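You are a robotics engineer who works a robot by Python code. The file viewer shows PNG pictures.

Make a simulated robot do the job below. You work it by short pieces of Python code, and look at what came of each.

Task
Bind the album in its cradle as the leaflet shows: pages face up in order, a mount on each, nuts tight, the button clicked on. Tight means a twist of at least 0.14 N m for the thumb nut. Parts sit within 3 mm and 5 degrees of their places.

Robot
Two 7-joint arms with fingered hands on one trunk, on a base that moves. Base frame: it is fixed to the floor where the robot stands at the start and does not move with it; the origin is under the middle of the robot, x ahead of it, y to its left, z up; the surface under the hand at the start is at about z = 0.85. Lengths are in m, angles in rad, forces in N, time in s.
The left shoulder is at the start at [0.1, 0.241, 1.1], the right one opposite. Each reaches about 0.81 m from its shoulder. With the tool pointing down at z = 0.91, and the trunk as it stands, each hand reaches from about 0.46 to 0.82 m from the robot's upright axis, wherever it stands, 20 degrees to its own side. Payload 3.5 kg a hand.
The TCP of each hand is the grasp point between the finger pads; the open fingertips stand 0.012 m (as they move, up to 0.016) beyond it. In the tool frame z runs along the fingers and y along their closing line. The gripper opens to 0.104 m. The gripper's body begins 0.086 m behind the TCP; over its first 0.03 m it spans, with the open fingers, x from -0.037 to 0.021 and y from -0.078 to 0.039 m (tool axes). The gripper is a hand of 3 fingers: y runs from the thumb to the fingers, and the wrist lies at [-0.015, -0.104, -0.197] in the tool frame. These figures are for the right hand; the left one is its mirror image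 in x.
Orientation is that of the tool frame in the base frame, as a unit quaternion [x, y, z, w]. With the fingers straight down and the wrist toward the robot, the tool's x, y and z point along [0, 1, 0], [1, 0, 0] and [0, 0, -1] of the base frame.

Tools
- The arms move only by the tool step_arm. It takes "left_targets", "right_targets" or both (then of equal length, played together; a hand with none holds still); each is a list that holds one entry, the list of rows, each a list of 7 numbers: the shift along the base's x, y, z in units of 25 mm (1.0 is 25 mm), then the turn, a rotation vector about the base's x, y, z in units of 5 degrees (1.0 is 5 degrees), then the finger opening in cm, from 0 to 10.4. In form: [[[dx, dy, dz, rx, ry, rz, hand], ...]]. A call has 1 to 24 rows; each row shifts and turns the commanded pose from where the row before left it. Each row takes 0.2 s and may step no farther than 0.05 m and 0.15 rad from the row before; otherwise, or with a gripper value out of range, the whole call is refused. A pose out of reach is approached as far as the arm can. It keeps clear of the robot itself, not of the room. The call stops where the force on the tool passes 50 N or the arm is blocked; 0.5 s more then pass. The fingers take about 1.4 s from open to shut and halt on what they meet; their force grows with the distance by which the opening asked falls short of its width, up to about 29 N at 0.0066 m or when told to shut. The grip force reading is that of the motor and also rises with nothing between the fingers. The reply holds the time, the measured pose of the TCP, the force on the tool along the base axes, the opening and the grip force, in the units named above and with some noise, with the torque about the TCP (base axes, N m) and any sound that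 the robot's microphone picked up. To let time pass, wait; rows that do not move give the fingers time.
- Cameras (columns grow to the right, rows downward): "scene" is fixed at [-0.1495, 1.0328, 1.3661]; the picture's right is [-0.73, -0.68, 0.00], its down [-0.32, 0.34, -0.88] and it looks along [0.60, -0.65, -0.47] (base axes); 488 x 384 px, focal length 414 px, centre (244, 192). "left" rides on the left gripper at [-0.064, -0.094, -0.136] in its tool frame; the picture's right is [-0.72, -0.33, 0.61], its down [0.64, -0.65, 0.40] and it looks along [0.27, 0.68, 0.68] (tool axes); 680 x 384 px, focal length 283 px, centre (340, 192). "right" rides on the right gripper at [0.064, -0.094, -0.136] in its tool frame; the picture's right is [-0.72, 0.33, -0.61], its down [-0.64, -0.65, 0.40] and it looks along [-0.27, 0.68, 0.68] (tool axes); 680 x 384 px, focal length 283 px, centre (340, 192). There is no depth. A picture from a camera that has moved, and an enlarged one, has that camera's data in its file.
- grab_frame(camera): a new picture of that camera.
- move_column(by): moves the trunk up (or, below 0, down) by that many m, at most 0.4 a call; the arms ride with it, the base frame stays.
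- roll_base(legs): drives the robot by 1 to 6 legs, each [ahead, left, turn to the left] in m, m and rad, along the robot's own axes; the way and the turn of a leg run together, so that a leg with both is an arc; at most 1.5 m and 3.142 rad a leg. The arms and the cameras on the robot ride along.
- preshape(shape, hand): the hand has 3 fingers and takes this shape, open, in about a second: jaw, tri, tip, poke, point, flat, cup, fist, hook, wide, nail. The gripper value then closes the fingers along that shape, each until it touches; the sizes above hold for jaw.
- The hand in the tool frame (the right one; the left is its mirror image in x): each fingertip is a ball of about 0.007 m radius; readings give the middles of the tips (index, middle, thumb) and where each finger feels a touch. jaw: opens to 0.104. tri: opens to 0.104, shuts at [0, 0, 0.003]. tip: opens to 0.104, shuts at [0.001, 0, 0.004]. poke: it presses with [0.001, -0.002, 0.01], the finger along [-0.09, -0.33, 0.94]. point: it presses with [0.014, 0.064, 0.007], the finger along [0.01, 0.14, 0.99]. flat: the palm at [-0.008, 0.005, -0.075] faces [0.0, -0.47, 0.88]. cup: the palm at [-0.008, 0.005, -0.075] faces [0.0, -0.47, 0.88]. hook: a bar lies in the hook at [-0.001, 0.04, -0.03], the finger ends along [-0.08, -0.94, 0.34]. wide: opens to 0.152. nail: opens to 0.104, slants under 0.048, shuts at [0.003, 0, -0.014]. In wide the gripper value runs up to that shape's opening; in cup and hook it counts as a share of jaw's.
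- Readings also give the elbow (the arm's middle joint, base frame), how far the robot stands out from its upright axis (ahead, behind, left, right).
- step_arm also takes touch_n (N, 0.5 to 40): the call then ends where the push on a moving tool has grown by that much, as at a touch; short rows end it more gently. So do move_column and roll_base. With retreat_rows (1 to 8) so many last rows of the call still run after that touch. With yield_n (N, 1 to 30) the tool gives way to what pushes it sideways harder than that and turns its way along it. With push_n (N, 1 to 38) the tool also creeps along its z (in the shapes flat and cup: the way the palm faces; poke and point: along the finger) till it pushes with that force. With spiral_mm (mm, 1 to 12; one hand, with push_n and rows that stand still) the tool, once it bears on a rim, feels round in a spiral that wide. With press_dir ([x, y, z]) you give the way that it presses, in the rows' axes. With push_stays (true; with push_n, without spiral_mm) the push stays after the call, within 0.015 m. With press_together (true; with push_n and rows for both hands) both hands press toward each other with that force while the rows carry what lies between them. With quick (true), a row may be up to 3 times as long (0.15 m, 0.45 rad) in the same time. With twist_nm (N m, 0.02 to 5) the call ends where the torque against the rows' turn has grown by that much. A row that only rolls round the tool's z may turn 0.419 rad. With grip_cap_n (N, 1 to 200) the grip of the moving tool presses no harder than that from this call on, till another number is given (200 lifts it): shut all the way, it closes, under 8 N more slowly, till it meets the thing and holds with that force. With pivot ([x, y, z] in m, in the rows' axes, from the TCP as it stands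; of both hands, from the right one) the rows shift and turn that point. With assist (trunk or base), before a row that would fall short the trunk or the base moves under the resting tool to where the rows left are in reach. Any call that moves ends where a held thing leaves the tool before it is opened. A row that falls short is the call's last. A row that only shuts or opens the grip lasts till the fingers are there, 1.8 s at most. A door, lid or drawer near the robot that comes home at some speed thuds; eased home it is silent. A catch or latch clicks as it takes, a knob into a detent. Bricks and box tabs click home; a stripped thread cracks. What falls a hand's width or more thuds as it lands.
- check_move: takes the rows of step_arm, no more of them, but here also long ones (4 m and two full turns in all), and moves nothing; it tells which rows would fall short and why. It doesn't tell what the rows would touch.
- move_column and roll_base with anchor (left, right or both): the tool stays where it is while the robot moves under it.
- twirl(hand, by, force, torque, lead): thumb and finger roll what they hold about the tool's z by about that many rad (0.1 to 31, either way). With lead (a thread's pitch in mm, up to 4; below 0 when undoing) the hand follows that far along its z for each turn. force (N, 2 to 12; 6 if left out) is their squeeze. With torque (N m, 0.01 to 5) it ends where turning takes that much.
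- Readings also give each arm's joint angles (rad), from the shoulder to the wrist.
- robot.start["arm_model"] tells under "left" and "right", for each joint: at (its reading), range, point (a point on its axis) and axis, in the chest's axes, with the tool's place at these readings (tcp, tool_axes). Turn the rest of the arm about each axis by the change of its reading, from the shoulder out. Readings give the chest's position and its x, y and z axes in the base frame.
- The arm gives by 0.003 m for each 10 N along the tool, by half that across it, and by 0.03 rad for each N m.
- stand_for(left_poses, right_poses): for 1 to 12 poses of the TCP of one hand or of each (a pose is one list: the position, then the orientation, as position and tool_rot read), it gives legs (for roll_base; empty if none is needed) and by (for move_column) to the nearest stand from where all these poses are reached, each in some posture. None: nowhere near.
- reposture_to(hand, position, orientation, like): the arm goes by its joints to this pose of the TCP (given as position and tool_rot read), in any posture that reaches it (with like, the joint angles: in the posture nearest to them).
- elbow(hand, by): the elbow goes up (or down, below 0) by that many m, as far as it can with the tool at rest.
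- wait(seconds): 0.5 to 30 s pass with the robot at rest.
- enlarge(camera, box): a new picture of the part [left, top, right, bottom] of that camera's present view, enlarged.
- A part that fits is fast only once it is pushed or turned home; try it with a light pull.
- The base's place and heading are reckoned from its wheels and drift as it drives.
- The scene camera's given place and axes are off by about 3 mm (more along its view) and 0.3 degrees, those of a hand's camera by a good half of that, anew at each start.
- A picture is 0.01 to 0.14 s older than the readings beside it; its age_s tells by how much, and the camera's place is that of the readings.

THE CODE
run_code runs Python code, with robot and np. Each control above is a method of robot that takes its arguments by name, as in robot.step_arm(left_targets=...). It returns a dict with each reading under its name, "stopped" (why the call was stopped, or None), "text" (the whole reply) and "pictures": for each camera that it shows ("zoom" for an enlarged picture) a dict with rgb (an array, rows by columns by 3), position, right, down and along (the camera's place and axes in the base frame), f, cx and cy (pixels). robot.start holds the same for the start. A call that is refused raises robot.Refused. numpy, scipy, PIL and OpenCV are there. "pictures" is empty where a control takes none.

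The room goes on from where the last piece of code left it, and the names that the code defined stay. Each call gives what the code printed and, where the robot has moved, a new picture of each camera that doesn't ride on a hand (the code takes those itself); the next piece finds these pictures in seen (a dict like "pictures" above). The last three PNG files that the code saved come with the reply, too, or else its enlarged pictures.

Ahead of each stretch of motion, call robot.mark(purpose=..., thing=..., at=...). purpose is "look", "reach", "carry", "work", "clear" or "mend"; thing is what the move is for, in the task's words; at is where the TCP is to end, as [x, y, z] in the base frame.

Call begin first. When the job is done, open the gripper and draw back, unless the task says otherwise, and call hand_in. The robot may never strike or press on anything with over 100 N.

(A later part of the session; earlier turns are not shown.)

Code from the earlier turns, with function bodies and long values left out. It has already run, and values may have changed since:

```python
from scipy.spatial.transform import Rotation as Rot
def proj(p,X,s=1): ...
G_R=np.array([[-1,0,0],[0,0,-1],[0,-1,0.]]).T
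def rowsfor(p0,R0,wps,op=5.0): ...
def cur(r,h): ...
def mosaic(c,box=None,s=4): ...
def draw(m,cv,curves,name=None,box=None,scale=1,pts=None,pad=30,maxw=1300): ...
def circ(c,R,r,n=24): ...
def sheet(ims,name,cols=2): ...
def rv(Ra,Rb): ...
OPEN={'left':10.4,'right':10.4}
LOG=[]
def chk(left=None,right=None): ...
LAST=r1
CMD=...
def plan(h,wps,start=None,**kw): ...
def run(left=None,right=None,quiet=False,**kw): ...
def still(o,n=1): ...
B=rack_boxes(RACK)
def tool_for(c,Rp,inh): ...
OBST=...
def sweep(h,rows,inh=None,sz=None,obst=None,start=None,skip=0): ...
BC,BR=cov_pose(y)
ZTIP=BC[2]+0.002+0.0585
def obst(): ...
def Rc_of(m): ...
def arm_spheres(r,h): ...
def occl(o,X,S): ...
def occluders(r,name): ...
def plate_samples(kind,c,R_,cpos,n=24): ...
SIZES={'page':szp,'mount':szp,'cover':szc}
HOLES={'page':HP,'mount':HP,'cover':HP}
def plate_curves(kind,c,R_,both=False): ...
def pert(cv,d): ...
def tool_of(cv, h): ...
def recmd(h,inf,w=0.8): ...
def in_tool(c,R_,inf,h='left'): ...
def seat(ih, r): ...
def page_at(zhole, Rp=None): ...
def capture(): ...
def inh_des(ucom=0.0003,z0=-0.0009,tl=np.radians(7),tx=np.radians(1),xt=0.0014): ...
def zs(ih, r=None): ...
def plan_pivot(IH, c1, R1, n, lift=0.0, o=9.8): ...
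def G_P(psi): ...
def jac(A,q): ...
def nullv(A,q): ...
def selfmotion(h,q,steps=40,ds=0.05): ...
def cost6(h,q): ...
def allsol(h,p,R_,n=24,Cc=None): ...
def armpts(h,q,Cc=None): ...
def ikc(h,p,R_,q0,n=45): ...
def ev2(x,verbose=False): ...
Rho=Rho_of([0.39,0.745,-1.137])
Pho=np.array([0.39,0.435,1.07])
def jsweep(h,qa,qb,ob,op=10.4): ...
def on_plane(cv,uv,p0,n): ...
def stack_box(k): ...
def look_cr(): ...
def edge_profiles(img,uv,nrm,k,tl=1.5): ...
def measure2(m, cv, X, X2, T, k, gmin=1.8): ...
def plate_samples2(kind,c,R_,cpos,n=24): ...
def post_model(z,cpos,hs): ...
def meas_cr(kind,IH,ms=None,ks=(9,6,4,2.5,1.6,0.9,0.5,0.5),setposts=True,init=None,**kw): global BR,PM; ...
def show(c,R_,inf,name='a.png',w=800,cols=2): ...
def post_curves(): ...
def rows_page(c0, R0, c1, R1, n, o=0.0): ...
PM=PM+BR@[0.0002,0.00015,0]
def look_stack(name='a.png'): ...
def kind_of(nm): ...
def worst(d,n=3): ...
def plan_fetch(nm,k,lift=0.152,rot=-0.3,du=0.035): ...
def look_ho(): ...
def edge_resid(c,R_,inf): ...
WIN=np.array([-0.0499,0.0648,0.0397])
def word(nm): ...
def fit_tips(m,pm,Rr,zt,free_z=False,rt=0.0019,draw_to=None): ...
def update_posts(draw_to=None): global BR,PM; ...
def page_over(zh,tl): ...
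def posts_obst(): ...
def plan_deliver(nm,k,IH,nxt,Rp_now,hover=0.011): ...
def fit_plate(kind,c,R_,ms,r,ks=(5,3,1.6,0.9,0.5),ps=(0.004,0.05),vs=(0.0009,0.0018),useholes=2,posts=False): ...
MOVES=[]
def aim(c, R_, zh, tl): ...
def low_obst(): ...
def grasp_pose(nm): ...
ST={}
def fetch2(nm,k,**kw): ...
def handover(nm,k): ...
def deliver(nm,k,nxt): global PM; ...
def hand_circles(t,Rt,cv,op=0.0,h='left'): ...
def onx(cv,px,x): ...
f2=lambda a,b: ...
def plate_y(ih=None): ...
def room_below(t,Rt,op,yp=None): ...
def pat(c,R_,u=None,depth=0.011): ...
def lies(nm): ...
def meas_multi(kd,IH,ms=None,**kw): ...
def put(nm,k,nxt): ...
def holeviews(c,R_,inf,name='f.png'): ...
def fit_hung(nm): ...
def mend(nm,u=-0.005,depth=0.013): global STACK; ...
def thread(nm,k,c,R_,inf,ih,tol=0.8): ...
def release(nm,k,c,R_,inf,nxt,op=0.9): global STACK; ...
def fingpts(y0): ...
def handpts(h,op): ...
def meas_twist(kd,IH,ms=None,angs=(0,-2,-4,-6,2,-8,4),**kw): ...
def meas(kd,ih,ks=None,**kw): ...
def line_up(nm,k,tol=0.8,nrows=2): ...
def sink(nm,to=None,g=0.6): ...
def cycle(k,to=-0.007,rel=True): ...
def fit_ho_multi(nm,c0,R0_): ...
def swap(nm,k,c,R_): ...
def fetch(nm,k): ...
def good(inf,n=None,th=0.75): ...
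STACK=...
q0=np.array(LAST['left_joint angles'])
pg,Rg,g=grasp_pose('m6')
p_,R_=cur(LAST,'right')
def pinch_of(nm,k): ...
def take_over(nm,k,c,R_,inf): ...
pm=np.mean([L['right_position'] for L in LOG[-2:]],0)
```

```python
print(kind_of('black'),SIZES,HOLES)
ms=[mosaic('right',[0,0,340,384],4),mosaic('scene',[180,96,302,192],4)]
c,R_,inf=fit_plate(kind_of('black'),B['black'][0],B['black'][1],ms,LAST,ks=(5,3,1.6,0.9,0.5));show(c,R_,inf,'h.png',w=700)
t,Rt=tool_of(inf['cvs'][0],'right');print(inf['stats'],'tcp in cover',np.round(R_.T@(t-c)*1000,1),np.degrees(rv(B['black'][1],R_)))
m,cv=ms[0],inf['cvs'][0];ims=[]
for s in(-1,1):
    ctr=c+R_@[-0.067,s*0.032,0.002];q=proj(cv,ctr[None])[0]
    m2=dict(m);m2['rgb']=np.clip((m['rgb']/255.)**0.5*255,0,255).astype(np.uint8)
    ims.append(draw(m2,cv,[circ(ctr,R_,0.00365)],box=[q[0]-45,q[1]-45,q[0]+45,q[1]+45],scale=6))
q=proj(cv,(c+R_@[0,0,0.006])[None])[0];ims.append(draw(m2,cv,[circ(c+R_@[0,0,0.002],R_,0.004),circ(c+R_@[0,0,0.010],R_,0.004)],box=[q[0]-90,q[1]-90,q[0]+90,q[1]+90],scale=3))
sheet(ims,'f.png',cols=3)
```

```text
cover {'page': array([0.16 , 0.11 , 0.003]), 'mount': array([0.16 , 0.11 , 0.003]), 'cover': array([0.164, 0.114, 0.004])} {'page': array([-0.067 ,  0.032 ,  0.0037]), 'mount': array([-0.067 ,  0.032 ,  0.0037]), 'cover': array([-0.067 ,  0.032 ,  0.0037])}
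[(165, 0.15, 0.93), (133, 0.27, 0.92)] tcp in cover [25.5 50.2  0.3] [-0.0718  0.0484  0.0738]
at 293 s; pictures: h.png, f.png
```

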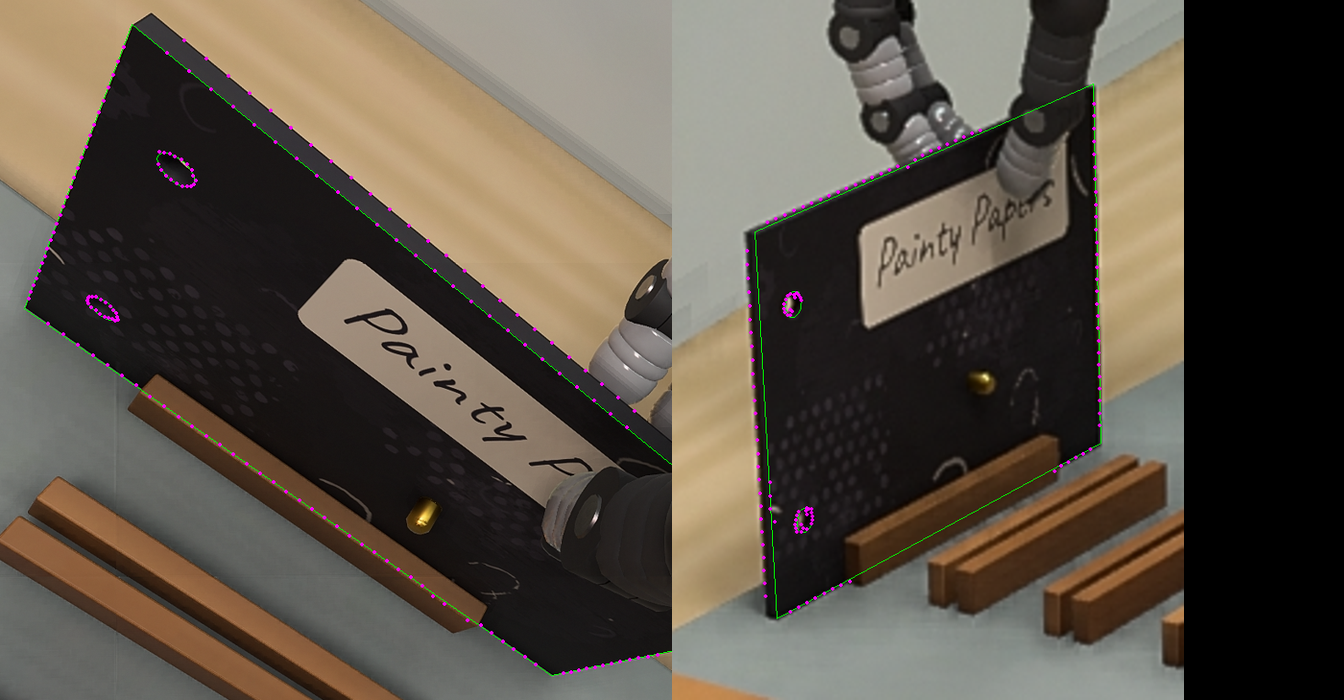

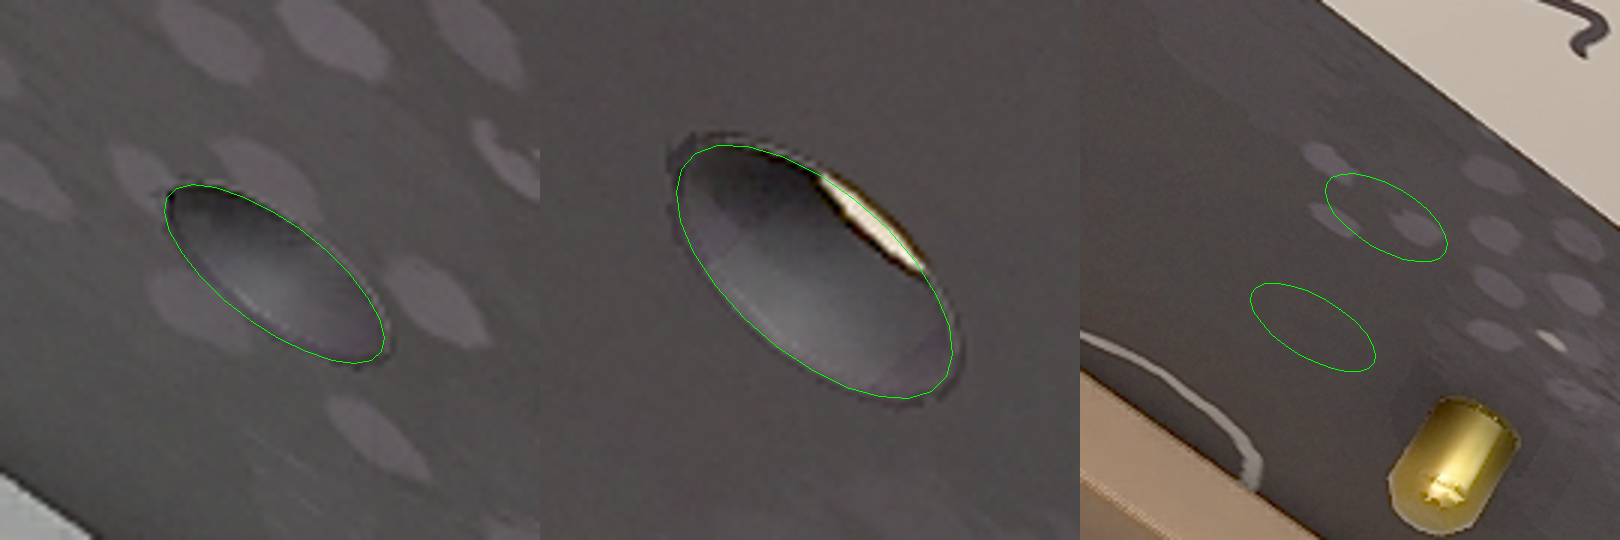

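```python
rl,rr,inhR,pH=plan_fetch('black',15);w_=worst(sweep('left',rl,obst={**OBST,**posts_obst()}),2);print('left way',w_);assert w_[0][1][0]>0.008
fetch('black',15);handover('black',15);show(ST['c'],ST['R'],ST['inf'],'h.png',w=520,cols=3)
print(LAST.get('left_mean force'),{k:np.round(grasp_pose(k)[0],3).tolist() for k in('m0','m1','m3','yellow')})
```

```text
left way [('cradle', (0.05, 0)), ('table', (0.065, 0))]
black right touch [[0.0056, 0.0, 0.004], [-0.0107, -0.0002, 0.0043], [0.0, -0.0039, 0.0028]] 25.5
(16, 'every row is in reach') [('box', (0.066, 14)), ('leaflet', (0.09, 9)), ('cradle', (0.173, 15))] 0.107 0.016
at hand-over [-3.   0.1  0.6] [-0.4 -0.2 -0.6] [(156, 0.25, 0.92), (158, 0.15, 0.9), (90, 0.31, 0.92)] qL [-0.2   1.07  0.76  2.22 -1.16  1.09 -1.55]
round it: tcp error in plate [-14.6   4.1   7.3] [  7.4  -7.9 -12.5] [(140, 0.14, 0.99), (154, 0.21, 0.94), (104, 0.32, 0.93)]
Traceback (most recent call last):
  File "code132", line 2, in <module>
    fetch('black',15);handover('black',15);show(ST['c'],ST['R'],ST['inf'],'h.png',w=520,cols=3)
                      ~~~~~~~~^^^^^^^^^^^^
  File "code78", line 40, in handover
    c,R_,inf,IH=take_over(nm,k,ST['c'],ST['R'],ST['inf']);ST.update(c=c,R=R_,inf=inf,IH=IH);assert good(inf)
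                ~~~~~~~~~^^^^^^^^^^^^^^^^^^^^^^^^^^^^^^^^
  File "code129", line 15, in take_over
    print('round it: tcp error in plate',np.round(e*1000,1),np.round(tw,1),inf['stats']);assert good(inf,th=0.7) and np.abs(tw).max()<5
                                                                                                ^^^^^^^^^^^^^^^^^^^^^^^^^^^^^^^^^^^^^^^
AssertionError
at 299 s; pictures: scene, h.png
```

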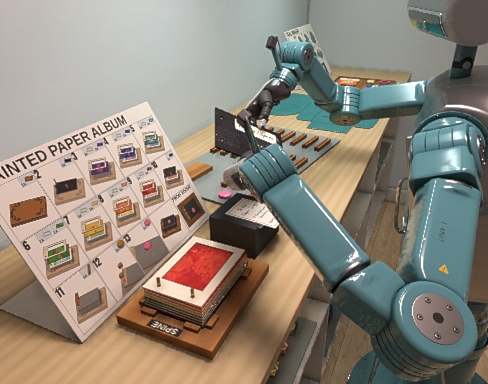

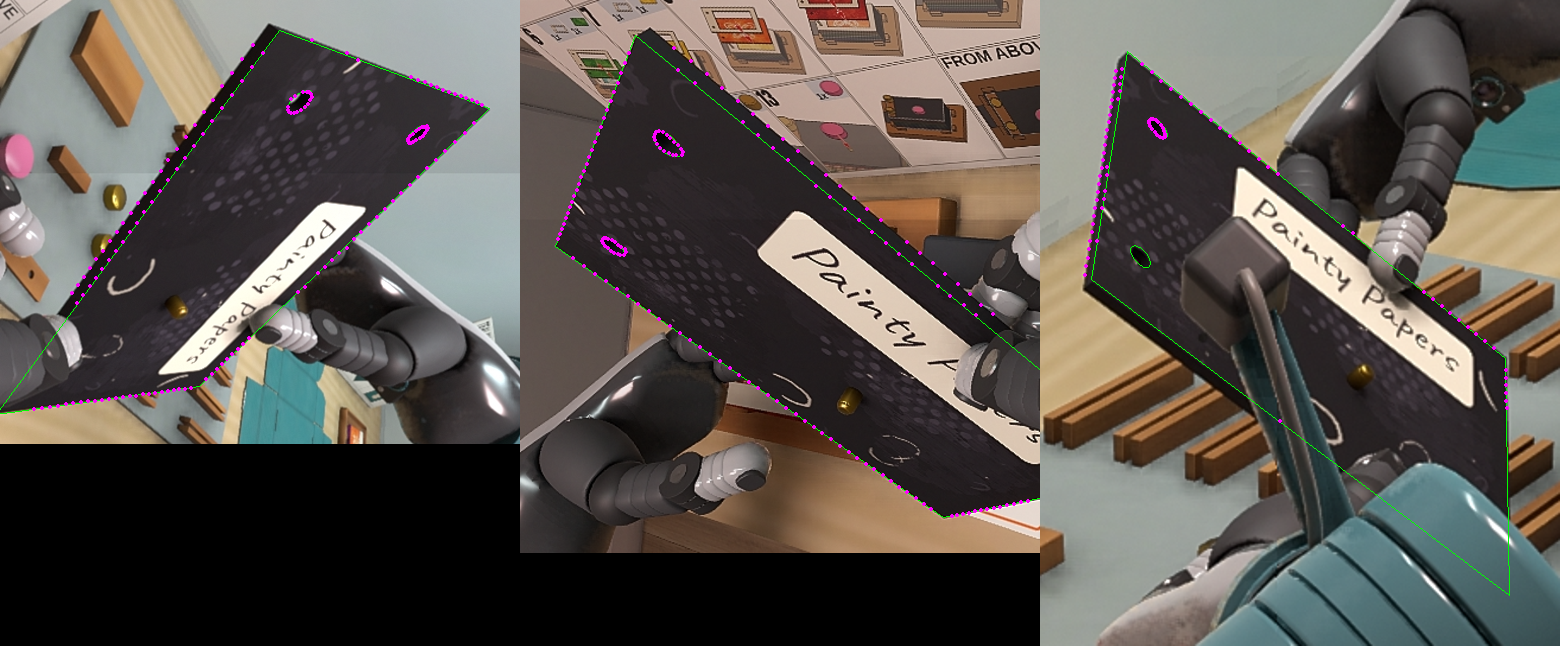

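```python
c,R_,inf=ST['c'],ST['R'],ST['inf'];show(c,R_,inf,'h.png',w=520,cols=3)
ihR=in_tool(c,R_,inf) ;t,Rt=tool_of(inf['cvs'][1],'right')
print('right tcp in cover',np.round(R_.T@(t-c)*1000,1),'turn in right',np.round(np.degrees(rv(G_R.T,Rt.T@R_)),1))
print('vs hand-over pose',np.round(Rho.T@(c-Pho)*1000,1),np.round(np.degrees(Rho.T@rv(Rho,R_)),1))
print({k:LAST.get(k) for k in('left_touch','right_touch','right_finger_force','right_fingertips','left_fingertips','left_contact_force','right_contact_force','right_moment','time')})
print(Rho)
for m in inf['ms']:
    c1,R1,i1=fit_plate('cover',c,R_,[m],LAST,ks=(4,2.5,1.6,0.9,0.5));print(m['name'],np.round(np.degrees(R_.T@rv(R_,R1)),2),i1['stats'])
```

```text
right tcp in cover [25.4 49.4 -1.1] turn in right [-1.5 -7.7 14. ]
vs hand-over pose [ 6.2 -1.1 -4.3] [  1.2 -14.3   7.3]
{'left_touch': None, 'right_touch': [[0.0066, 0.0025, 0.0041], [-0.0092, -0.0011, 0.0034], [-0.0003, -0.0036, 0.0028]], 'right_finger_force': 24.8, 'right_fingertips': [[0.0045, 0.0073, 0.0037], [-0.0095, 0.0037, 0.003], [0.0014, -0.0066, 0.0039]], 'left_fingertips': [[-0.006, 0.0182, 0.0042], [0.0111, 0.0175, 0.0036], [0.0003, -0.0183, 0.0032]], 'left_contact_force': [-0.3, -0.1, 0.0], 'right_contact_force': [-0.4, -0.4, -2.0], 'right_moment': [-0.03, -0.04, -0.02], 'time': 299.4}
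[[-0.4092  0.6085 -0.6799]
 [-0.6226 -0.7309 -0.2795]
 [-0.667   0.309   0.678 ]]
left [-0.3  -0.15 -0.02] [(141, 0.08, 1.0)]
right [0.03 0.01 0.42] [(156, 0.12, 0.92)]
scene [ 0.1   1.78 -0.22] [(125, 0.22, 0.99)]
at 299 s; pictures: h.png
```

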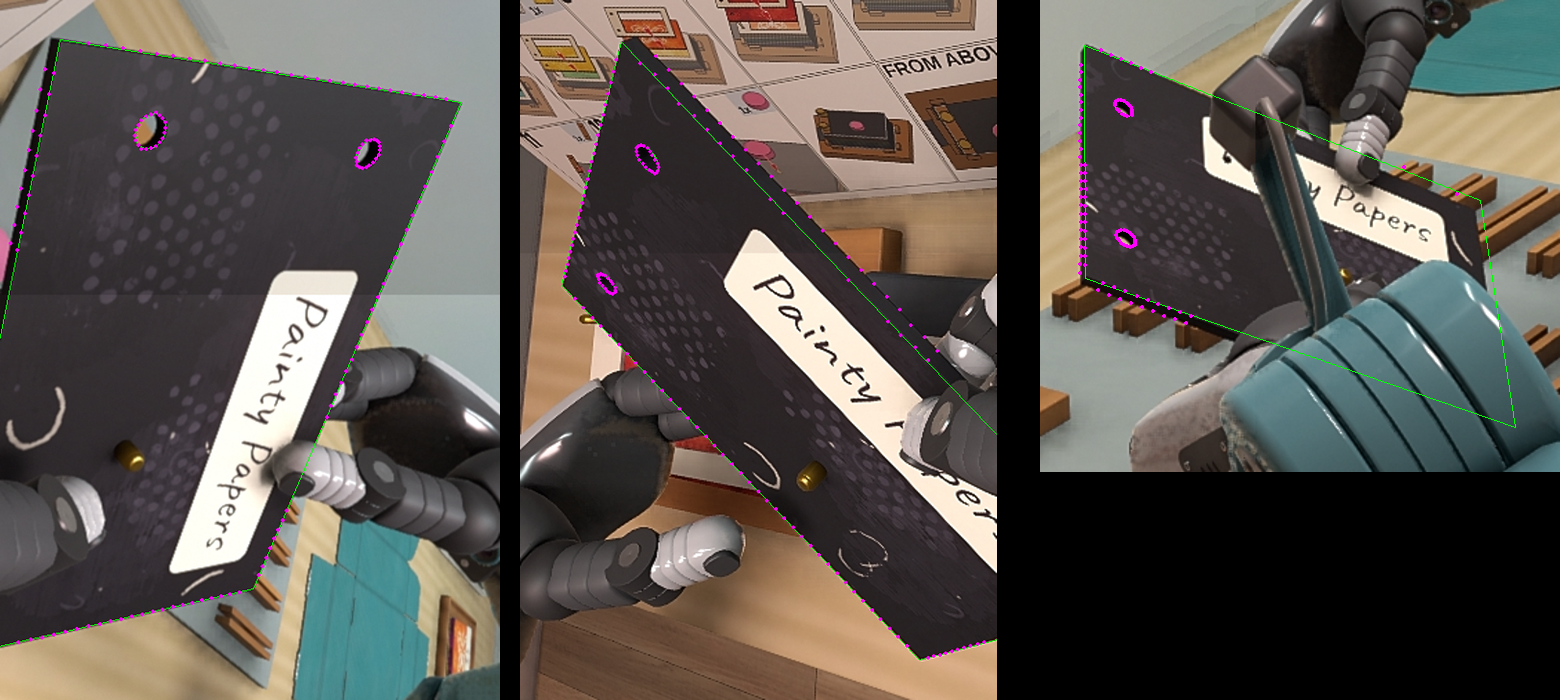

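```python
gp,psi,tl=pinch_of('black',15);g_=c+R_@grasp_pose('black')[2];Q=Rot.from_rotvec(R_@np.radians([0.1,-1.5,0.7])).as_matrix();c1,R1=g_+Q@(c-g_),Q@R_
t,Rt=tool_of(inf['cvs'][0],'left');off=0.5*(t-CMD['left'][0])
RL=R1@G_P(psi);pL=c1+R1@gp-off
rl=plan('left',[(pL,RL)],v=0.012);ck=chk(left=rl);print(ck,len(rl),ikc('left',pL,RL,np.array(LAST['left_joint angles'])))
print(worst(sweep('left',rl,obst=OBST),2))
if ck[1].startswith('every'):
    robot.mark(purpose='reach',thing='front cover',at=list(map(float,pL)))
    r=run(left=rl+still(2.2),quiet=True);c0,R0_=c1,R1
    c,R_,inf=fit_ho_multi('black',c0,R0_);ih=in_tool(c,R_,inf);ST.update(c=c,R=R_,inf=inf)
    print(inf['stats'],'moved',np.round(R0_.T@(c-c0)*1000,1),np.round(np.degrees(R0_.T@rv(R0_,R_)),1),'tcp error',np.round((-ih[1].T@ih[0]-gp)*1000,1),'turn',np.round(np.degrees(rv(G_P(psi).T,ih[1])),1))
    show(c,R_,inf,'h.png',w=520,cols=3);print(LAST.get('left_touch'),LAST.get('right_touch'),LAST['right_finger_force'])
    t,Rt=tool_of(inf['cvs'][1],'right');print('right tcp in cover',np.round(R_.T@(t-c)*1000,1),'turn in right',np.round(np.degrees(rv(G_R.T,Rt.T@R_)),1))
```

```text
(5, 'every row is in reach') 5 (array([-0.1295,  1.0319,  0.5743,  2.2597, -1.1191,  1.0224, -1.3409]), np.float64(5.5998519360981225e-16))
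[('box', (0.039, 4)), ('cradle', (0.098, 4))]
[(161, 0.18, 0.94), (165, 0.38, 0.98), (75, 0.55, 0.69)] moved [-6.6  0.2 -0.8] [-3.3  0.4 -3.9] tcp error [ 8.7 -1.7 -3.8] turn [-3.1  3.8 -0.4]
None [[0.0078, 0.003, 0.0041], [-0.0119, -0.0026, 0.0015], [0.0012, -0.0029, 0.0032]] 24.8
right tcp in cover [27.5 49.2 -1. ] turn in right [ 1.3 -3.9 15.7]
at 301 s; pictures: scene, h.png
```

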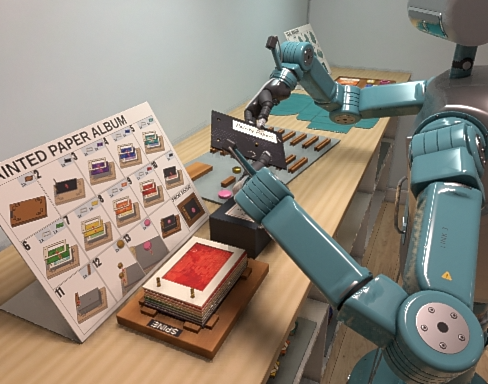

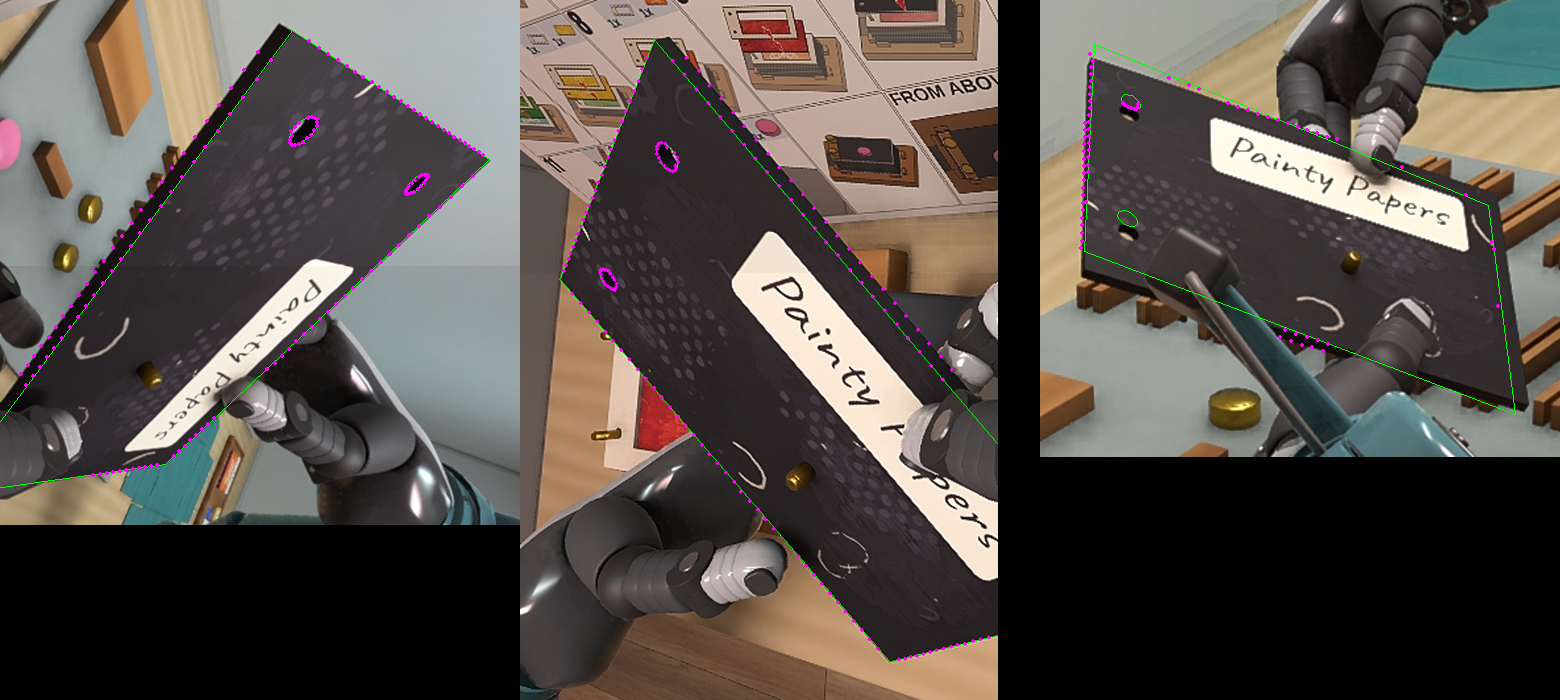

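```python
r=run(left=still(0.0),quiet=True);print('left touch',r.get('left_touch'),r['left_finger_force'],r['left_mean force'],r.get('right_touch'),r['time'])
c0,R0_=c,R_
def fit_ho_multi(nm,c0,R0_):
    ms=look_ho();best=None;g_=c0+R0_@grasp_pose(nm)[2]
    for a in((0,0,0),(0,0,3),(0,0,-3),(0,-4,1.5),(0,4,-1.5),(0,-8,3),(0,8,-3),(0,-12,4.5),(0,12,-4.5),(4,0,0),(-4,0,0)):
        Q=Rot.from_rotvec(R0_@np.radians(a)).as_matrix()
        c,R_,inf=fit_plate(kind_of(nm),g_+Q@(c0-g_),Q@R0_,ms,LAST,ks=(6,4,2.5,1.6,0.9,0.5));sc=sum(s[0]*s[2] for s in inf['stats'][:3])
        if best is None or sc>best[0]: best=(sc,c,R_,inf)
        if min(inf['stats'][0][2],inf['stats'][1][2])>0.9: best=(sc,c,R_,inf);break
    return best[1:]
c,R_,inf=fit_ho_multi('black',c0,R0_);ih=in_tool(c,R_,inf);ST.update(c=c,R=R_,inf=inf,IH=ih)
print(inf['stats'],'moved',np.round(R0_.T@(c-c0)*1000,1),np.round(np.degrees(R0_.T@rv(R0_,R_)),1),'tcp in cover',np.round((-ih[1].T@ih[0])*1000,1),'turn',np.round(np.degrees(rv(G_P(psi).T,ih[1])),1))
show(c,R_,inf,'h.png',w=520,cols=3)
```

```text
left touch [[-0.0059, 0.0001, 0.0031], [0.0124, 0.0027, 0.0038], [-0.0003, -0.0039, 0.0021]] 24.9 [0.15, 0.07, -0.14] [[0.0068, 0.0018, 0.0044], [-0.0145, 0.0013, 0.0046], [-0.0025, -0.0029, 0.0032]] 303.0
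[(161, 0.28, 0.99), (146, 0.25, 0.94), (125, 0.42, 0.78)] moved [0.1 2.  7.1] [ 0.8 11.1 -4.5] tcp in cover [ 32.6 -51.7  -1.5] turn [-6.6  8.4  9.4]
at 303 s; pictures: scene, h.png
```

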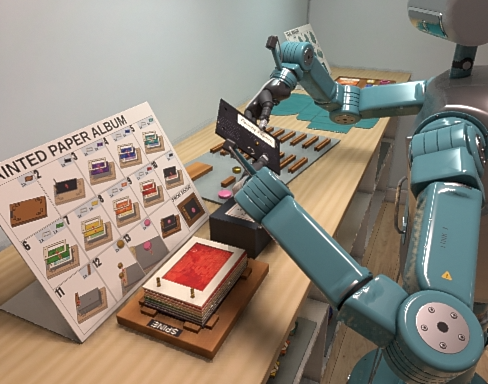

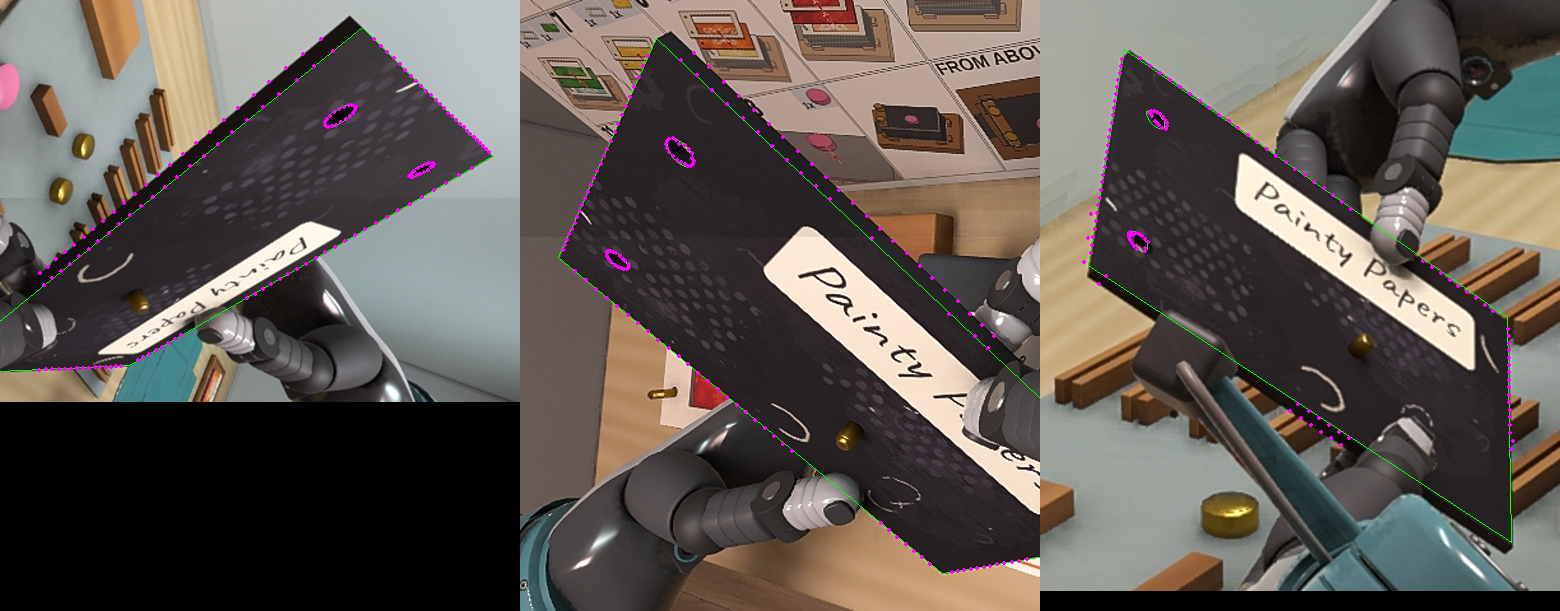

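```python
print('left contacts in cover',np.round((np.array(LAST['left_touch'])-ih[0])@ih[1]*1000,1));print('left tips',np.round((np.array(LAST['left_fingertips'])-ih[0])@ih[1]*1000,1))
t,Rt=tool_of(inf['cvs'][1],'right');print('right contacts',np.round((t+np.array(LAST['right_touch'])@Rt.T-c)@R_*1000,1),'turn in right',np.round(np.degrees(rv(G_R.T,Rt.T@R_)),1))
print('tool z in cover',ih[1][2],np.degrees(np.arctan2(ih[1][2][0],ih[1][2][1])))
for m in inf['ms']:
    c1,R1,i1=fit_plate('cover',c,R_,[m],LAST,ks=(4,2.5,1.6,0.9,0.5));print(m['name'],np.round(np.degrees(R_.T@rv(R_,R1)),2),i1['stats'])
```

```text
left contacts in cover [[ 28.  -47.   -2.3]
 [ 45.9 -51.5  -1.7]
 [ 32.2 -49.8   2.5]]
left tips [[ 28.9 -46.2  -6.1]
 [ 44.3 -51.8  -6.6]
 [ 32.3 -50.5   6.5]]
right contacts [[16.5 45.  -1.9]
 [37.8 44.9 -3. ]
 [26.2 46.2  2.1]] turn in right [0.2 0.3 4.4]
tool z in cover [0.2761 0.9557 0.1018] 16.111026346280532
left [-0.03 -0.07  0.13] [(161, 0.27, 1.0)]
right [-0.2  -0.23  0.17] [(150, 0.22, 0.95)]
scene [-0.22  0.53 -0.04] [(133, 0.25, 0.87)]
at 303 s; pictures: none, as the robot has not moved
```

```python
q0=np.array([-0.6,0.72,1.15,2.33,-1.45,1.18,-0.4])
for az in(0,-5,-10,-15):
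    Q=Rot.from_rotvec(np.radians([-0.5*az,-0.3*az,az])).as_matrix();IHk=(Q@ih[0],Q@ih[1])
    out=[]
    for z in(0.011,-0.004):
        t_,Rt_=tool_for(*page_over(ZTIP+z,np.radians(8.5)),IHk);a=ikc('left',t_,Rt_,q0);out+=[np.round(a[0],2),round(float(a[1]),4)]
    t_,Rt_=tool_for(*page_over(ZTIP+0.005,np.radians(8.5)),IHk)
    print(az,out,'room',round(room_below(t_,Rt_,0.0,plate_y(IHk))*1000,1))
    rl,rr,ph=plan_deliver('black',15,IHk,None,R_);print('   ',chk(left=rl))
OPEN['left']=0.0;OPEN['right']=0.0
```

```text
0 [array([-0.42,  0.5 ,  1.11,  2.37, -1.5 ,  1.23, -0.22]), 0.0, array([-0.42,  0.47,  1.07,  2.35, -1.52,  1.22, -0.27]), 0.0] room 10.0
    (15, 'every row is in reach')
-5 [array([-0.43,  0.52,  1.11,  2.42, -1.6 ,  1.25, -0.18]), 0.0, array([-0.43,  0.48,  1.08,  2.4 , -1.62,  1.23, -0.23]), 0.0] room 9.0
    (15, 'every row is in reach')
-10 [array([-0.44,  0.54,  1.12,  2.47, -1.7 ,  1.27, -0.13]), 0.0, array([-0.44,  0.51,  1.08,  2.46, -1.72,  1.25, -0.18]), 0.0] room 8.5
    (15, 'every row is in reach')
-15 [array([-0.45,  0.57,  1.11,  2.51, -1.8 ,  1.29, -0.08]), 0.0052, array([-0.45,  0.53,  1.07,  2.51, -1.83,  1.27, -0.13]), 0.0] room 8.0
    (15, 'left hand would fall short: row 11 (row 11: joint 4 at its end (1 is at the shoulder); short by 0.009 m and 0.07 rad; another posture of the arm reaches the last pose; with assist the robot looks for a place from which the rows are in reach)')
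at 303 s; pictures: scene
```

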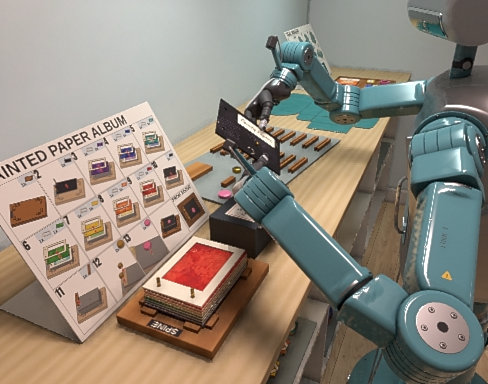

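```python
t,Rt=tool_of(inf['cvs'][0],'left');pc=np.array([0.0,-0.001,0.003])
RL=R_@G_P(np.radians(27));pL=CMD['left'][0]+Rt@pc-RL@pc+R_[:,1]*0.0005
OPEN['left']=0.0;rl=plan('left',[(pL,RL)],v=0.012);print(len(rl),chk(left=rl),np.degrees(np.linalg.norm(rv(CMD['left'][1],RL))))
robot.mark(purpose='mend',thing='front cover',at=list(map(float,pL)))
r=run(left=still(0.0)+rl,grip_cap_n=4)
r=run(left=still(0.0,3),grip_cap_n=25)
c0,R0_=c,R_
c,R_,inf=fit_ho_multi('black',c0,R0_);ih=in_tool(c,R_,inf);ST.update(c=c,R=R_,inf=inf,IH=ih)
print(inf['stats'],'moved',np.round(R0_.T@(c-c0)*1000,1),np.round(np.degrees(R0_.T@rv(R0_,R_)),1),'tcp in cover',np.round((-ih[1].T@ih[0])*1000,1),'turn',np.round(np.degrees(rv(G_P(psi).T,ih[1])),1))
print(LAST['left_touch'],LAST['right_touch']);print('left tips',np.round((np.array(LAST['left_fingertips'])-ih[0])@ih[1]*1000,1))
show(c,R_,inf,'h.png',w=520,cols=3)
```

```text
4 (4, 'every row is in reach') 15.71119605830574
  err left [-0.5  0.9  0.3] [ 0.07  0.12 -0.09]
t=304.6 stopped=None
 left p=[0.346, 0.4527, 1.0322] F=[-0.9, 0.9, 0.2] M=[-0.01, 0.02, 0.04] op=0.0008 gf=4.0 q=[-0.18, 1.18, 0.64, 2.26, -1.15, 1.0, -1.48]
   left_touch=[[-0.0052, -0.001, 0.005], [0.0112, 0.0004, 0.0042], [0.0, -0.004, 0.0025]]
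   left joints allow a turn about the tool's z of=[1.396, -6.283] 
 left joints allow a turn about the tool's z of: [1.396, -6.283]
  err left [-0.4  1.   0.3] [ 0.07  0.12 -0.09]
t=305.6 stopped=None
 left p=[0.3461, 0.4528, 1.0322] F=[-0.2, 0.8, -0.2] M=[-0.04, 0.01, 0.1] op=0.0 gf=24.8 q=[-0.18, 1.18, 0.64, 2.26, -1.15, 1.0, -1.48]
   left_mean force=[-0.99, 0.48, -0.13]
   left_touch=[[-0.006, -0.0001, 0.0048], [0.0115, 0.0012, 0.0021], [0.0006, -0.0043, 0.0016]]
   left joints allow a turn about the tool's z of=[1.396, -6.283] 
 left joints allow a turn about the tool's z of: [1.396, -6.283]
[(167, 0.14, 0.94), (146, 0.15, 0.88), (80, 0.36, 0.88)] moved [0.  1.5 0.4] [-0.2  4.  -0.1] tcp in cover [ 32.  -51.7  -2. ] turn [-2.  -2.1  3.5]
[[-0.006, -0.0001, 0.0048], [0.0115, 0.0012, 0.0021], [0.0006, -0.0043, 0.0016]] [[0.0062, 0.0006, 0.0032], [-0.011, 0.0007, 0.0045], [-0.0009, -0.003, 0.003]]
left tips [[ 29.4 -45.3  -5.5]
 [ 44.8 -54.6  -7.2]
 [ 32.8 -48.9   6.6]]
at 306 s; pictures: scene, h.png
```

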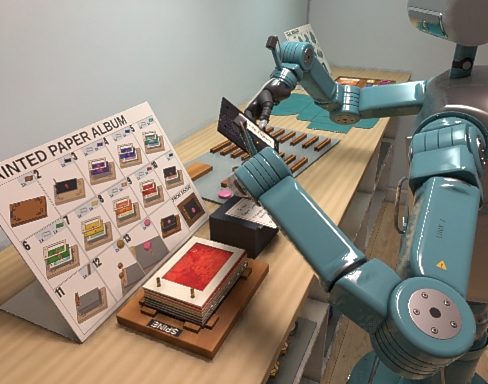

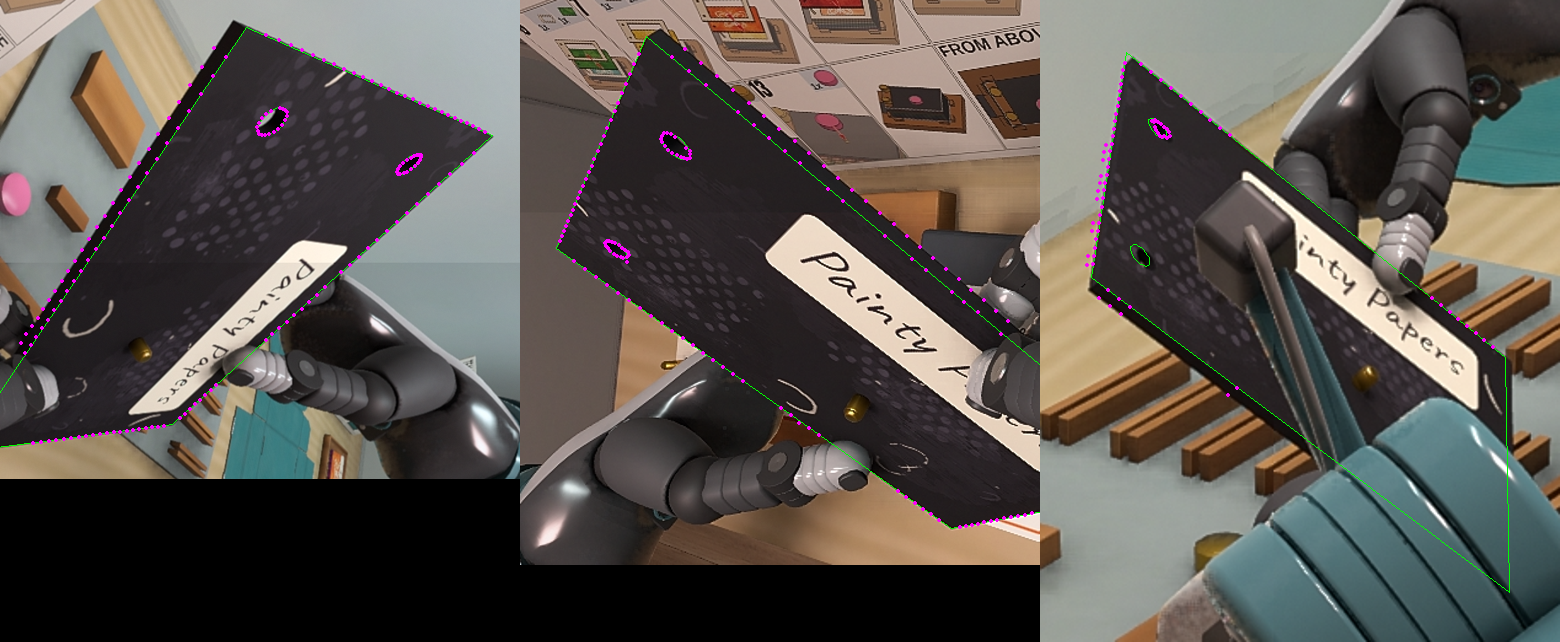

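```python
r=run(right=still(1.8),quiet=True)
c0,R0_=c,R_
c,R_,inf=fit_ho_multi('black',c0,R0_);ih=in_tool(c,R_,inf);ST.update(c=c,R=R_,inf=inf,IH=ih)
print(inf['stats'],'moved',np.round(R0_.T@(c-c0)*1000,1),np.round(np.degrees(R0_.T@rv(R0_,R_)),1),'tcp in cover',np.round((-ih[1].T@ih[0])*1000,1),'turn',np.round(np.degrees(rv(G_P(psi).T,ih[1])),1))
print(LAST['left_touch'],LAST.get('right_touch'),LAST['right_opening']);print('left tips',np.round((np.array(LAST['left_fingertips'])-ih[0])@ih[1]*1000,1))
show(c,R_,inf,'h.png',w=520,cols=3)
for m in inf['ms']:
    c1,R1,i1=fit_plate('cover',c,R_,[m],LAST,ks=(4,2.5,1.6,0.9,0.5));print(m['name'],np.round(np.degrees(R_.T@rv(R_,R1)),2),i1['stats'])
print({k:np.round(grasp_pose(k)[0],3).tolist() for k in('m0','m1','m3','yellow')})
```

```text
[(168, 0.18, 0.97), (145, 0.16, 0.88), (75, 0.16, 0.87)] moved [3.6 2.1 1.1] [ 1.7 -1.3 -3.7] tcp in cover [ 32.  -52.   -1.9] turn [-0.1  1.6  3. ]
[[-0.0057, 0.0, 0.0037], [0.0117, 0.0009, 0.0036], [0.0, -0.0037, 0.0028]] None 0.019
left tips [[ 29.  -45.9  -5.6]
 [ 44.  -53.6  -5.4]
 [ 32.9 -48.9   6.6]]
left [ 0.04  0.06 -0.01] [(168, 0.2, 0.97)]
right [-0.06 -0.17  0.1 ] [(144, 0.15, 0.9)]
scene [-0.17 -0.1  -0.18] [(72, 0.15, 0.86)]
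{'m0': [0.532, -0.088, 0.966], 'm1': [0.575, -0.081, 0.966], 'm3': [0.66, -0.054, 0.966], 'yellow': [0.534, 0.105, 0.963]}
at 307 s; pictures: scene, h.png
```

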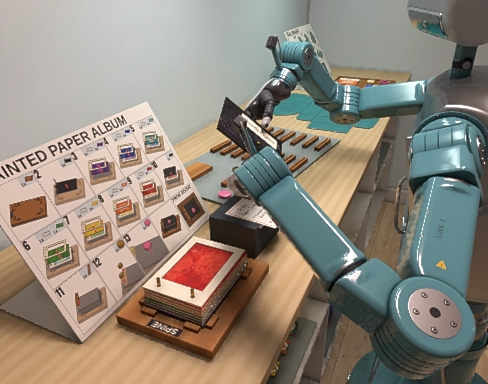

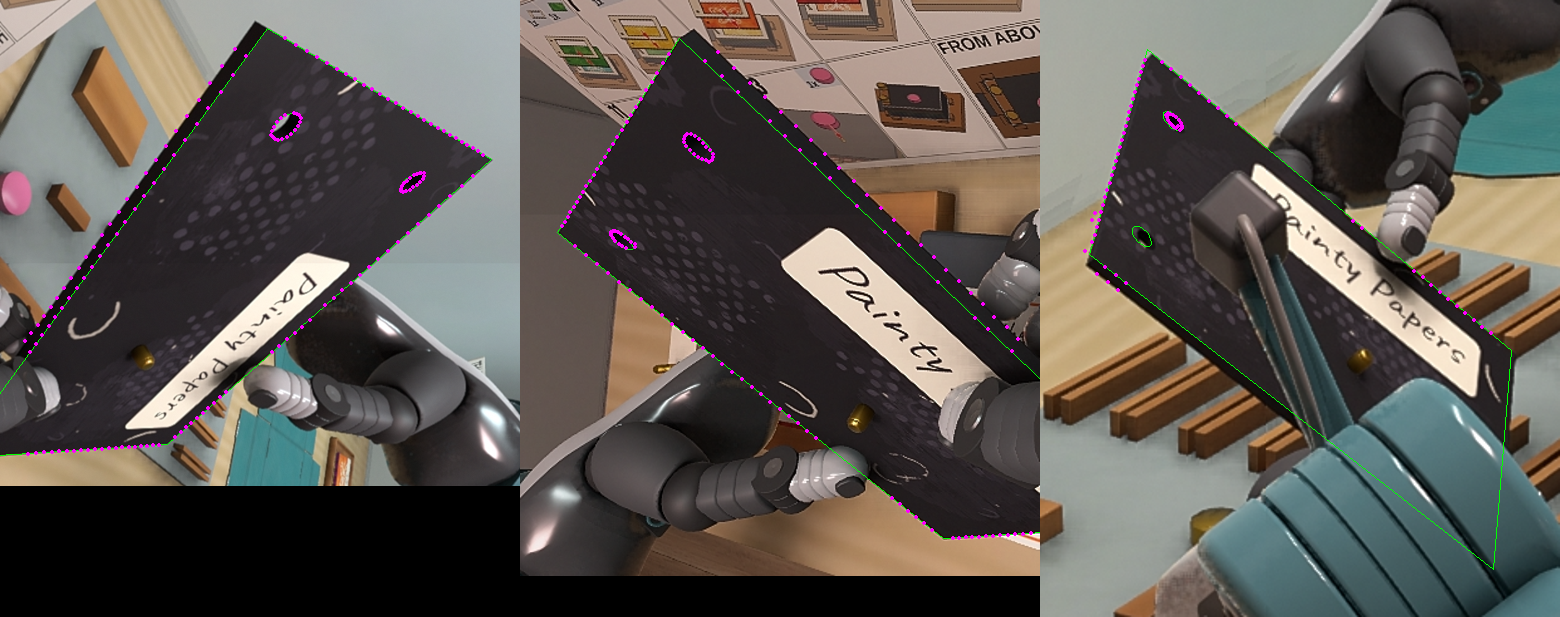

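```python
def pinch_of(nm,k): return np.array([0.032,-0.052,0]),np.radians(25),np.radians(8.5)
update_posts();IH=ST['IH'];tl=np.radians(8.5);pm=PM.copy();PM=PM+BR@[0.0008,0.0008,0]
ph,Rh=tool_for(*page_over(ZTIP+0.019,tl),IH);PM=pm;p0,R0=CMD['left']
OPEN['left']=0.0;rl=plan('left',[(ph+[0.014,-0.03,0.055],Rot.from_rotvec(0.15*rv(Rh,R0)).as_matrix()@Rh,(0.45,0.65)),(ph,Rh)],v=[0.034,0.017],delay=1)+still(0.0)
p0,R0=CMD['right'];OPEN['right']=1.8;pg,Rg,g=grasp_pose('m1')
rr=plan('right',[(p0+ST['R'][:,1]*0.05,R0,(0.35,0.2)),(pg+[0,0,0.10],Rg)],v=[0.03,0.042])
ck=chk(left=rl,right=rr);w1=worst(sweep('left',rl,IH,SIZES['cover'],{**OBST,**posts_obst(),'stack':stack_box(STACK)}));w2=worst(sweep('right',rr,obst=obst()),1);print(ck,w1,w2)
assert ck[1].startswith('every') and w1[0][1][0]>0.01 and w2[0][1][0]>0.008
robot.mark(purpose='carry',thing='front cover',at=list(map(float,ph-[0,0,0.02])))
r=run(left=rl,right=rr,quiet=True);assert not r['stopped'];print('qL',np.round(r['left_joint angles'],2),r['left_touch'])
c,R_,inf,ih=meas_twist('cover',IH,angs=(0,-2,2,-4,4,-6,-8,-10,-12));ST.update(c=c,R=R_,inf=inf,IH=ih);show(c,R_,inf,'t.png',w=700)
for m in inf['ms']:
    c1,R1,i1=fit_plate('cover',c,R_,[m],LAST,ks=(4,2.5,1.6,0.9,0.5));print(m['name'],np.round(np.degrees(R_.T@rv(R_,R1)),2),i1['stats'])
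```

```text
posts vs first place [-0.36 -0.17  0.  ] -0.08 step [0.02 0.04 0.94] 0.41 [0.12 0.1 ]
(16, 'every row is in reach') [('post1', (0.018, 14)), ('post-1', (0.018, 14)), ('stack', (0.018, 14))] [('box', (0.124, 0))]
qL [-0.62  0.69  1.17  2.32 -1.39  1.14 -0.35] [[-0.0053, 0.0006, 0.0037], [0.0122, 0.0014, 0.003], [0.0002, -0.0031, 0.0027]]
tcp in page [ 31.7 -51.5  -2.1] turn in hand [ 1.2  -2.08 -0.32] [(176, 0.17, 0.88), (215, 0.17, 0.95), (0, 0, 0), (35, 0.27, 0.91)] 
 tool-cmd [ 1.3  1.6 -0.2] posts moved [-0.    0.05 -1.1 ] 
 holes [[-2.77, -1.41, 18.32], [-0.43, -1.36, 17.53]] tilt [ 0.88 -9.54  2.03]
left [-0.05  0.02 -0.02] [(175, 0.18, 0.88)]
scene [ 0.01 -0.02 -0.01] [(215, 0.16, 0.95)]
at 311 s; pictures: scene, t.png
```

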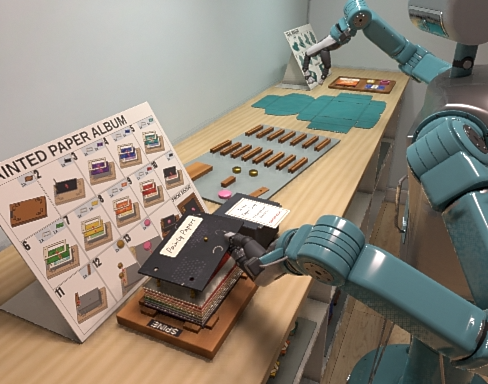

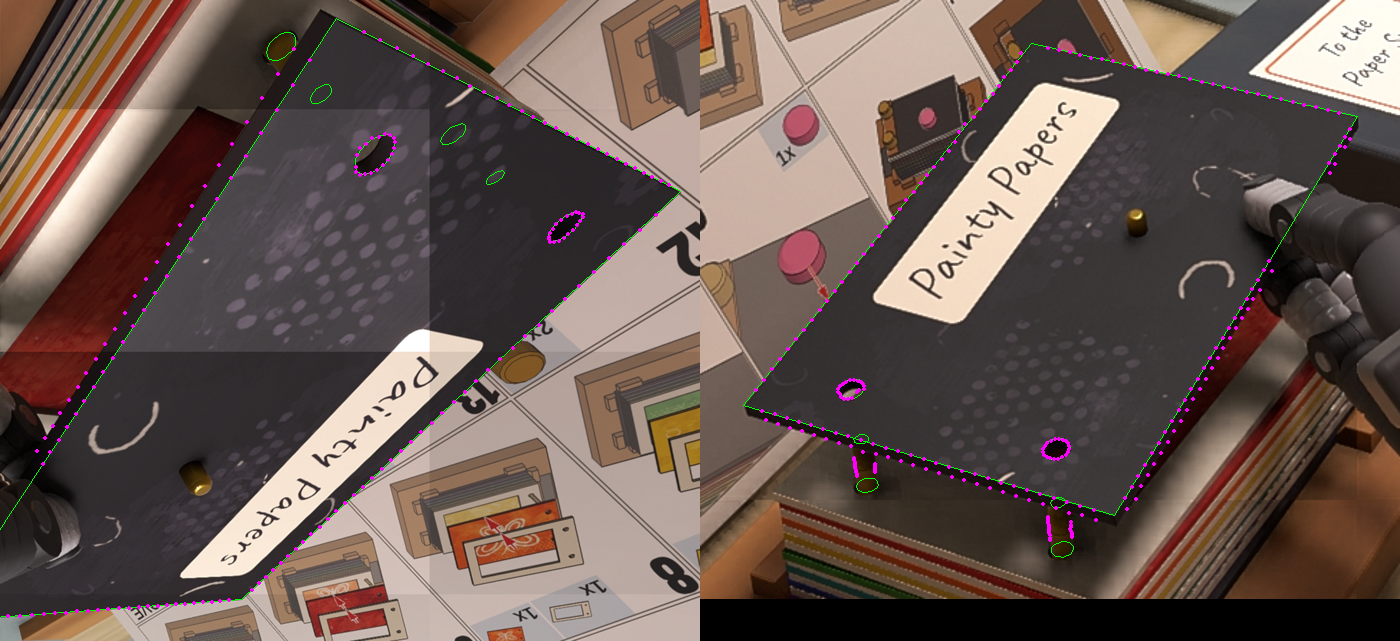

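```python
def aim(c,R_,zh,tl):
    t=BR.T@rv(BR,R_);tx=t[0] if abs(t[0])<0.012 else 0.0;ty=t[1] if abs(t[1]+tl)<0.012 else -tl
    tz=t[2] if abs(t[2])<0.004 else 0.0
    return page_at(zh,Rot.from_rotvec(BR@[tx,ty,tz]).as_matrix()@BR)
def meas(kd,ih,ks=None,**kw):
    ms=look_cr();c,R_,inf,ih2=meas_cr(kd,ih,ms=ms,setposts=False,ks=(3,1.6,0.9,0.5,0.5),**kw)
    if not good(inf,th=0.84): c,R_,inf,ih2=meas_twist(kd,ih,ms=ms,angs=(2,-2,4,-4,0,6),**kw)
    ST.update(c=c,R=R_,inf=inf,IH=ih2);show(c,R_,inf,'t.png',w=600);assert good(inf)
    return c,R_,inf,ih2
line_up('black',15,nrows=3);ok=sink('black',to=-0.006);print(ok)
for m_ in MOVES[-3:]: print(m_)
holeviews(ST['c'],ST['R'],ST['inf'])
```

```text
tcp in page [ 32.4 -51.4  -2.3] turn in hand [ 0.8  -1.01  2.23] [(171, 0.27, 0.71), (210, 0.18, 1.0), (0, 0, 0), (0, 0, 0)] 
 tool-cmd [ 1.7  0.9 -0.8] posts moved [0. 0. 0.] 
 holes [[-2.31, -2.1, 9.37], [-1.05, -2.07, 8.06]] tilt [ 1.23 -6.66  1.06]
tcp in page [ 32.1 -51.6  -2.1] turn in hand [ 0.83 -1.04  2.27] [(177, 0.23, 0.83), (210, 0.17, 1.0), (0, 0, 0), (0, 0, 0)] 
 tool-cmd [ 1.5  1.1 -0.7] posts moved [ 0.  0. -0.] 
 holes [[-2.26, -2.07, 9.33], [-0.99, -2.04, 8.0]] tilt [ 1.26 -6.65  1.07]
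tcp in page [ 31.8 -51.8  -2. ] turn in hand [ 0.04 -0.14  0.07] [(193, 0.22, 0.79), (200, 0.18, 0.99), (0, 0, 0), (0, 0, 0)] 
 tool-cmd [1.1 1.2 0.2] posts moved [ 0. -0. -0.] 
 holes [[-0.68, -0.96, 6.2], [-0.31, -0.96, 6.06]] tilt [ 0.15 -8.44  0.32]
tcp in page [ 31.8 -51.8  -2. ] turn in hand [ 0.04 -0.13  0.07] [(195, 0.22, 0.79), (200, 0.18, 0.99), (0, 0, 0), (0, 0, 0)] 
 tool-cmd [1.1 1.2 0.2] posts moved [-0.  0. -0.] 
 holes [[-0.7, -0.97, 6.22], [-0.33, -0.97, 6.08]] tilt [ 0.15 -8.44  0.32]
sink 12.2 room 15.0 None [-0.3, -2.2, 0.4]
tcp in page [ 32.5 -51.2  -2.4] turn in hand [-0.15  0.39  1.11] [(143, 0.32, 0.9), (174, 0.18, 0.99), (0, 0, 0), (0, 0, 0)] 
 tool-cmd [1.5 1.  0.7] posts moved [0. 0. 0.] 
 holes [[-0.48, -0.03, -2.53], [-0.52, -0.03, -3.29]] tilt [ 0.67 -7.34 -0.08]
False
('black', 'fix', array([-1.6  , -1.385, 17.925]), array([-1.625, -2.055,  8.665]), np.float64(5.000000000000004))
('black', 'fix', array([-1.625, -2.055,  8.665]), array([-0.515, -0.97 ,  6.15 ]), np.float64(5.000000000000004))
('black', 'thread', array([-0.515, -0.97 ,  6.15 ]), array([-0.5 , -0.03, -2.91]), np.float64(-12.22))
at 314 s; pictures: scene, t.png, f.png
```

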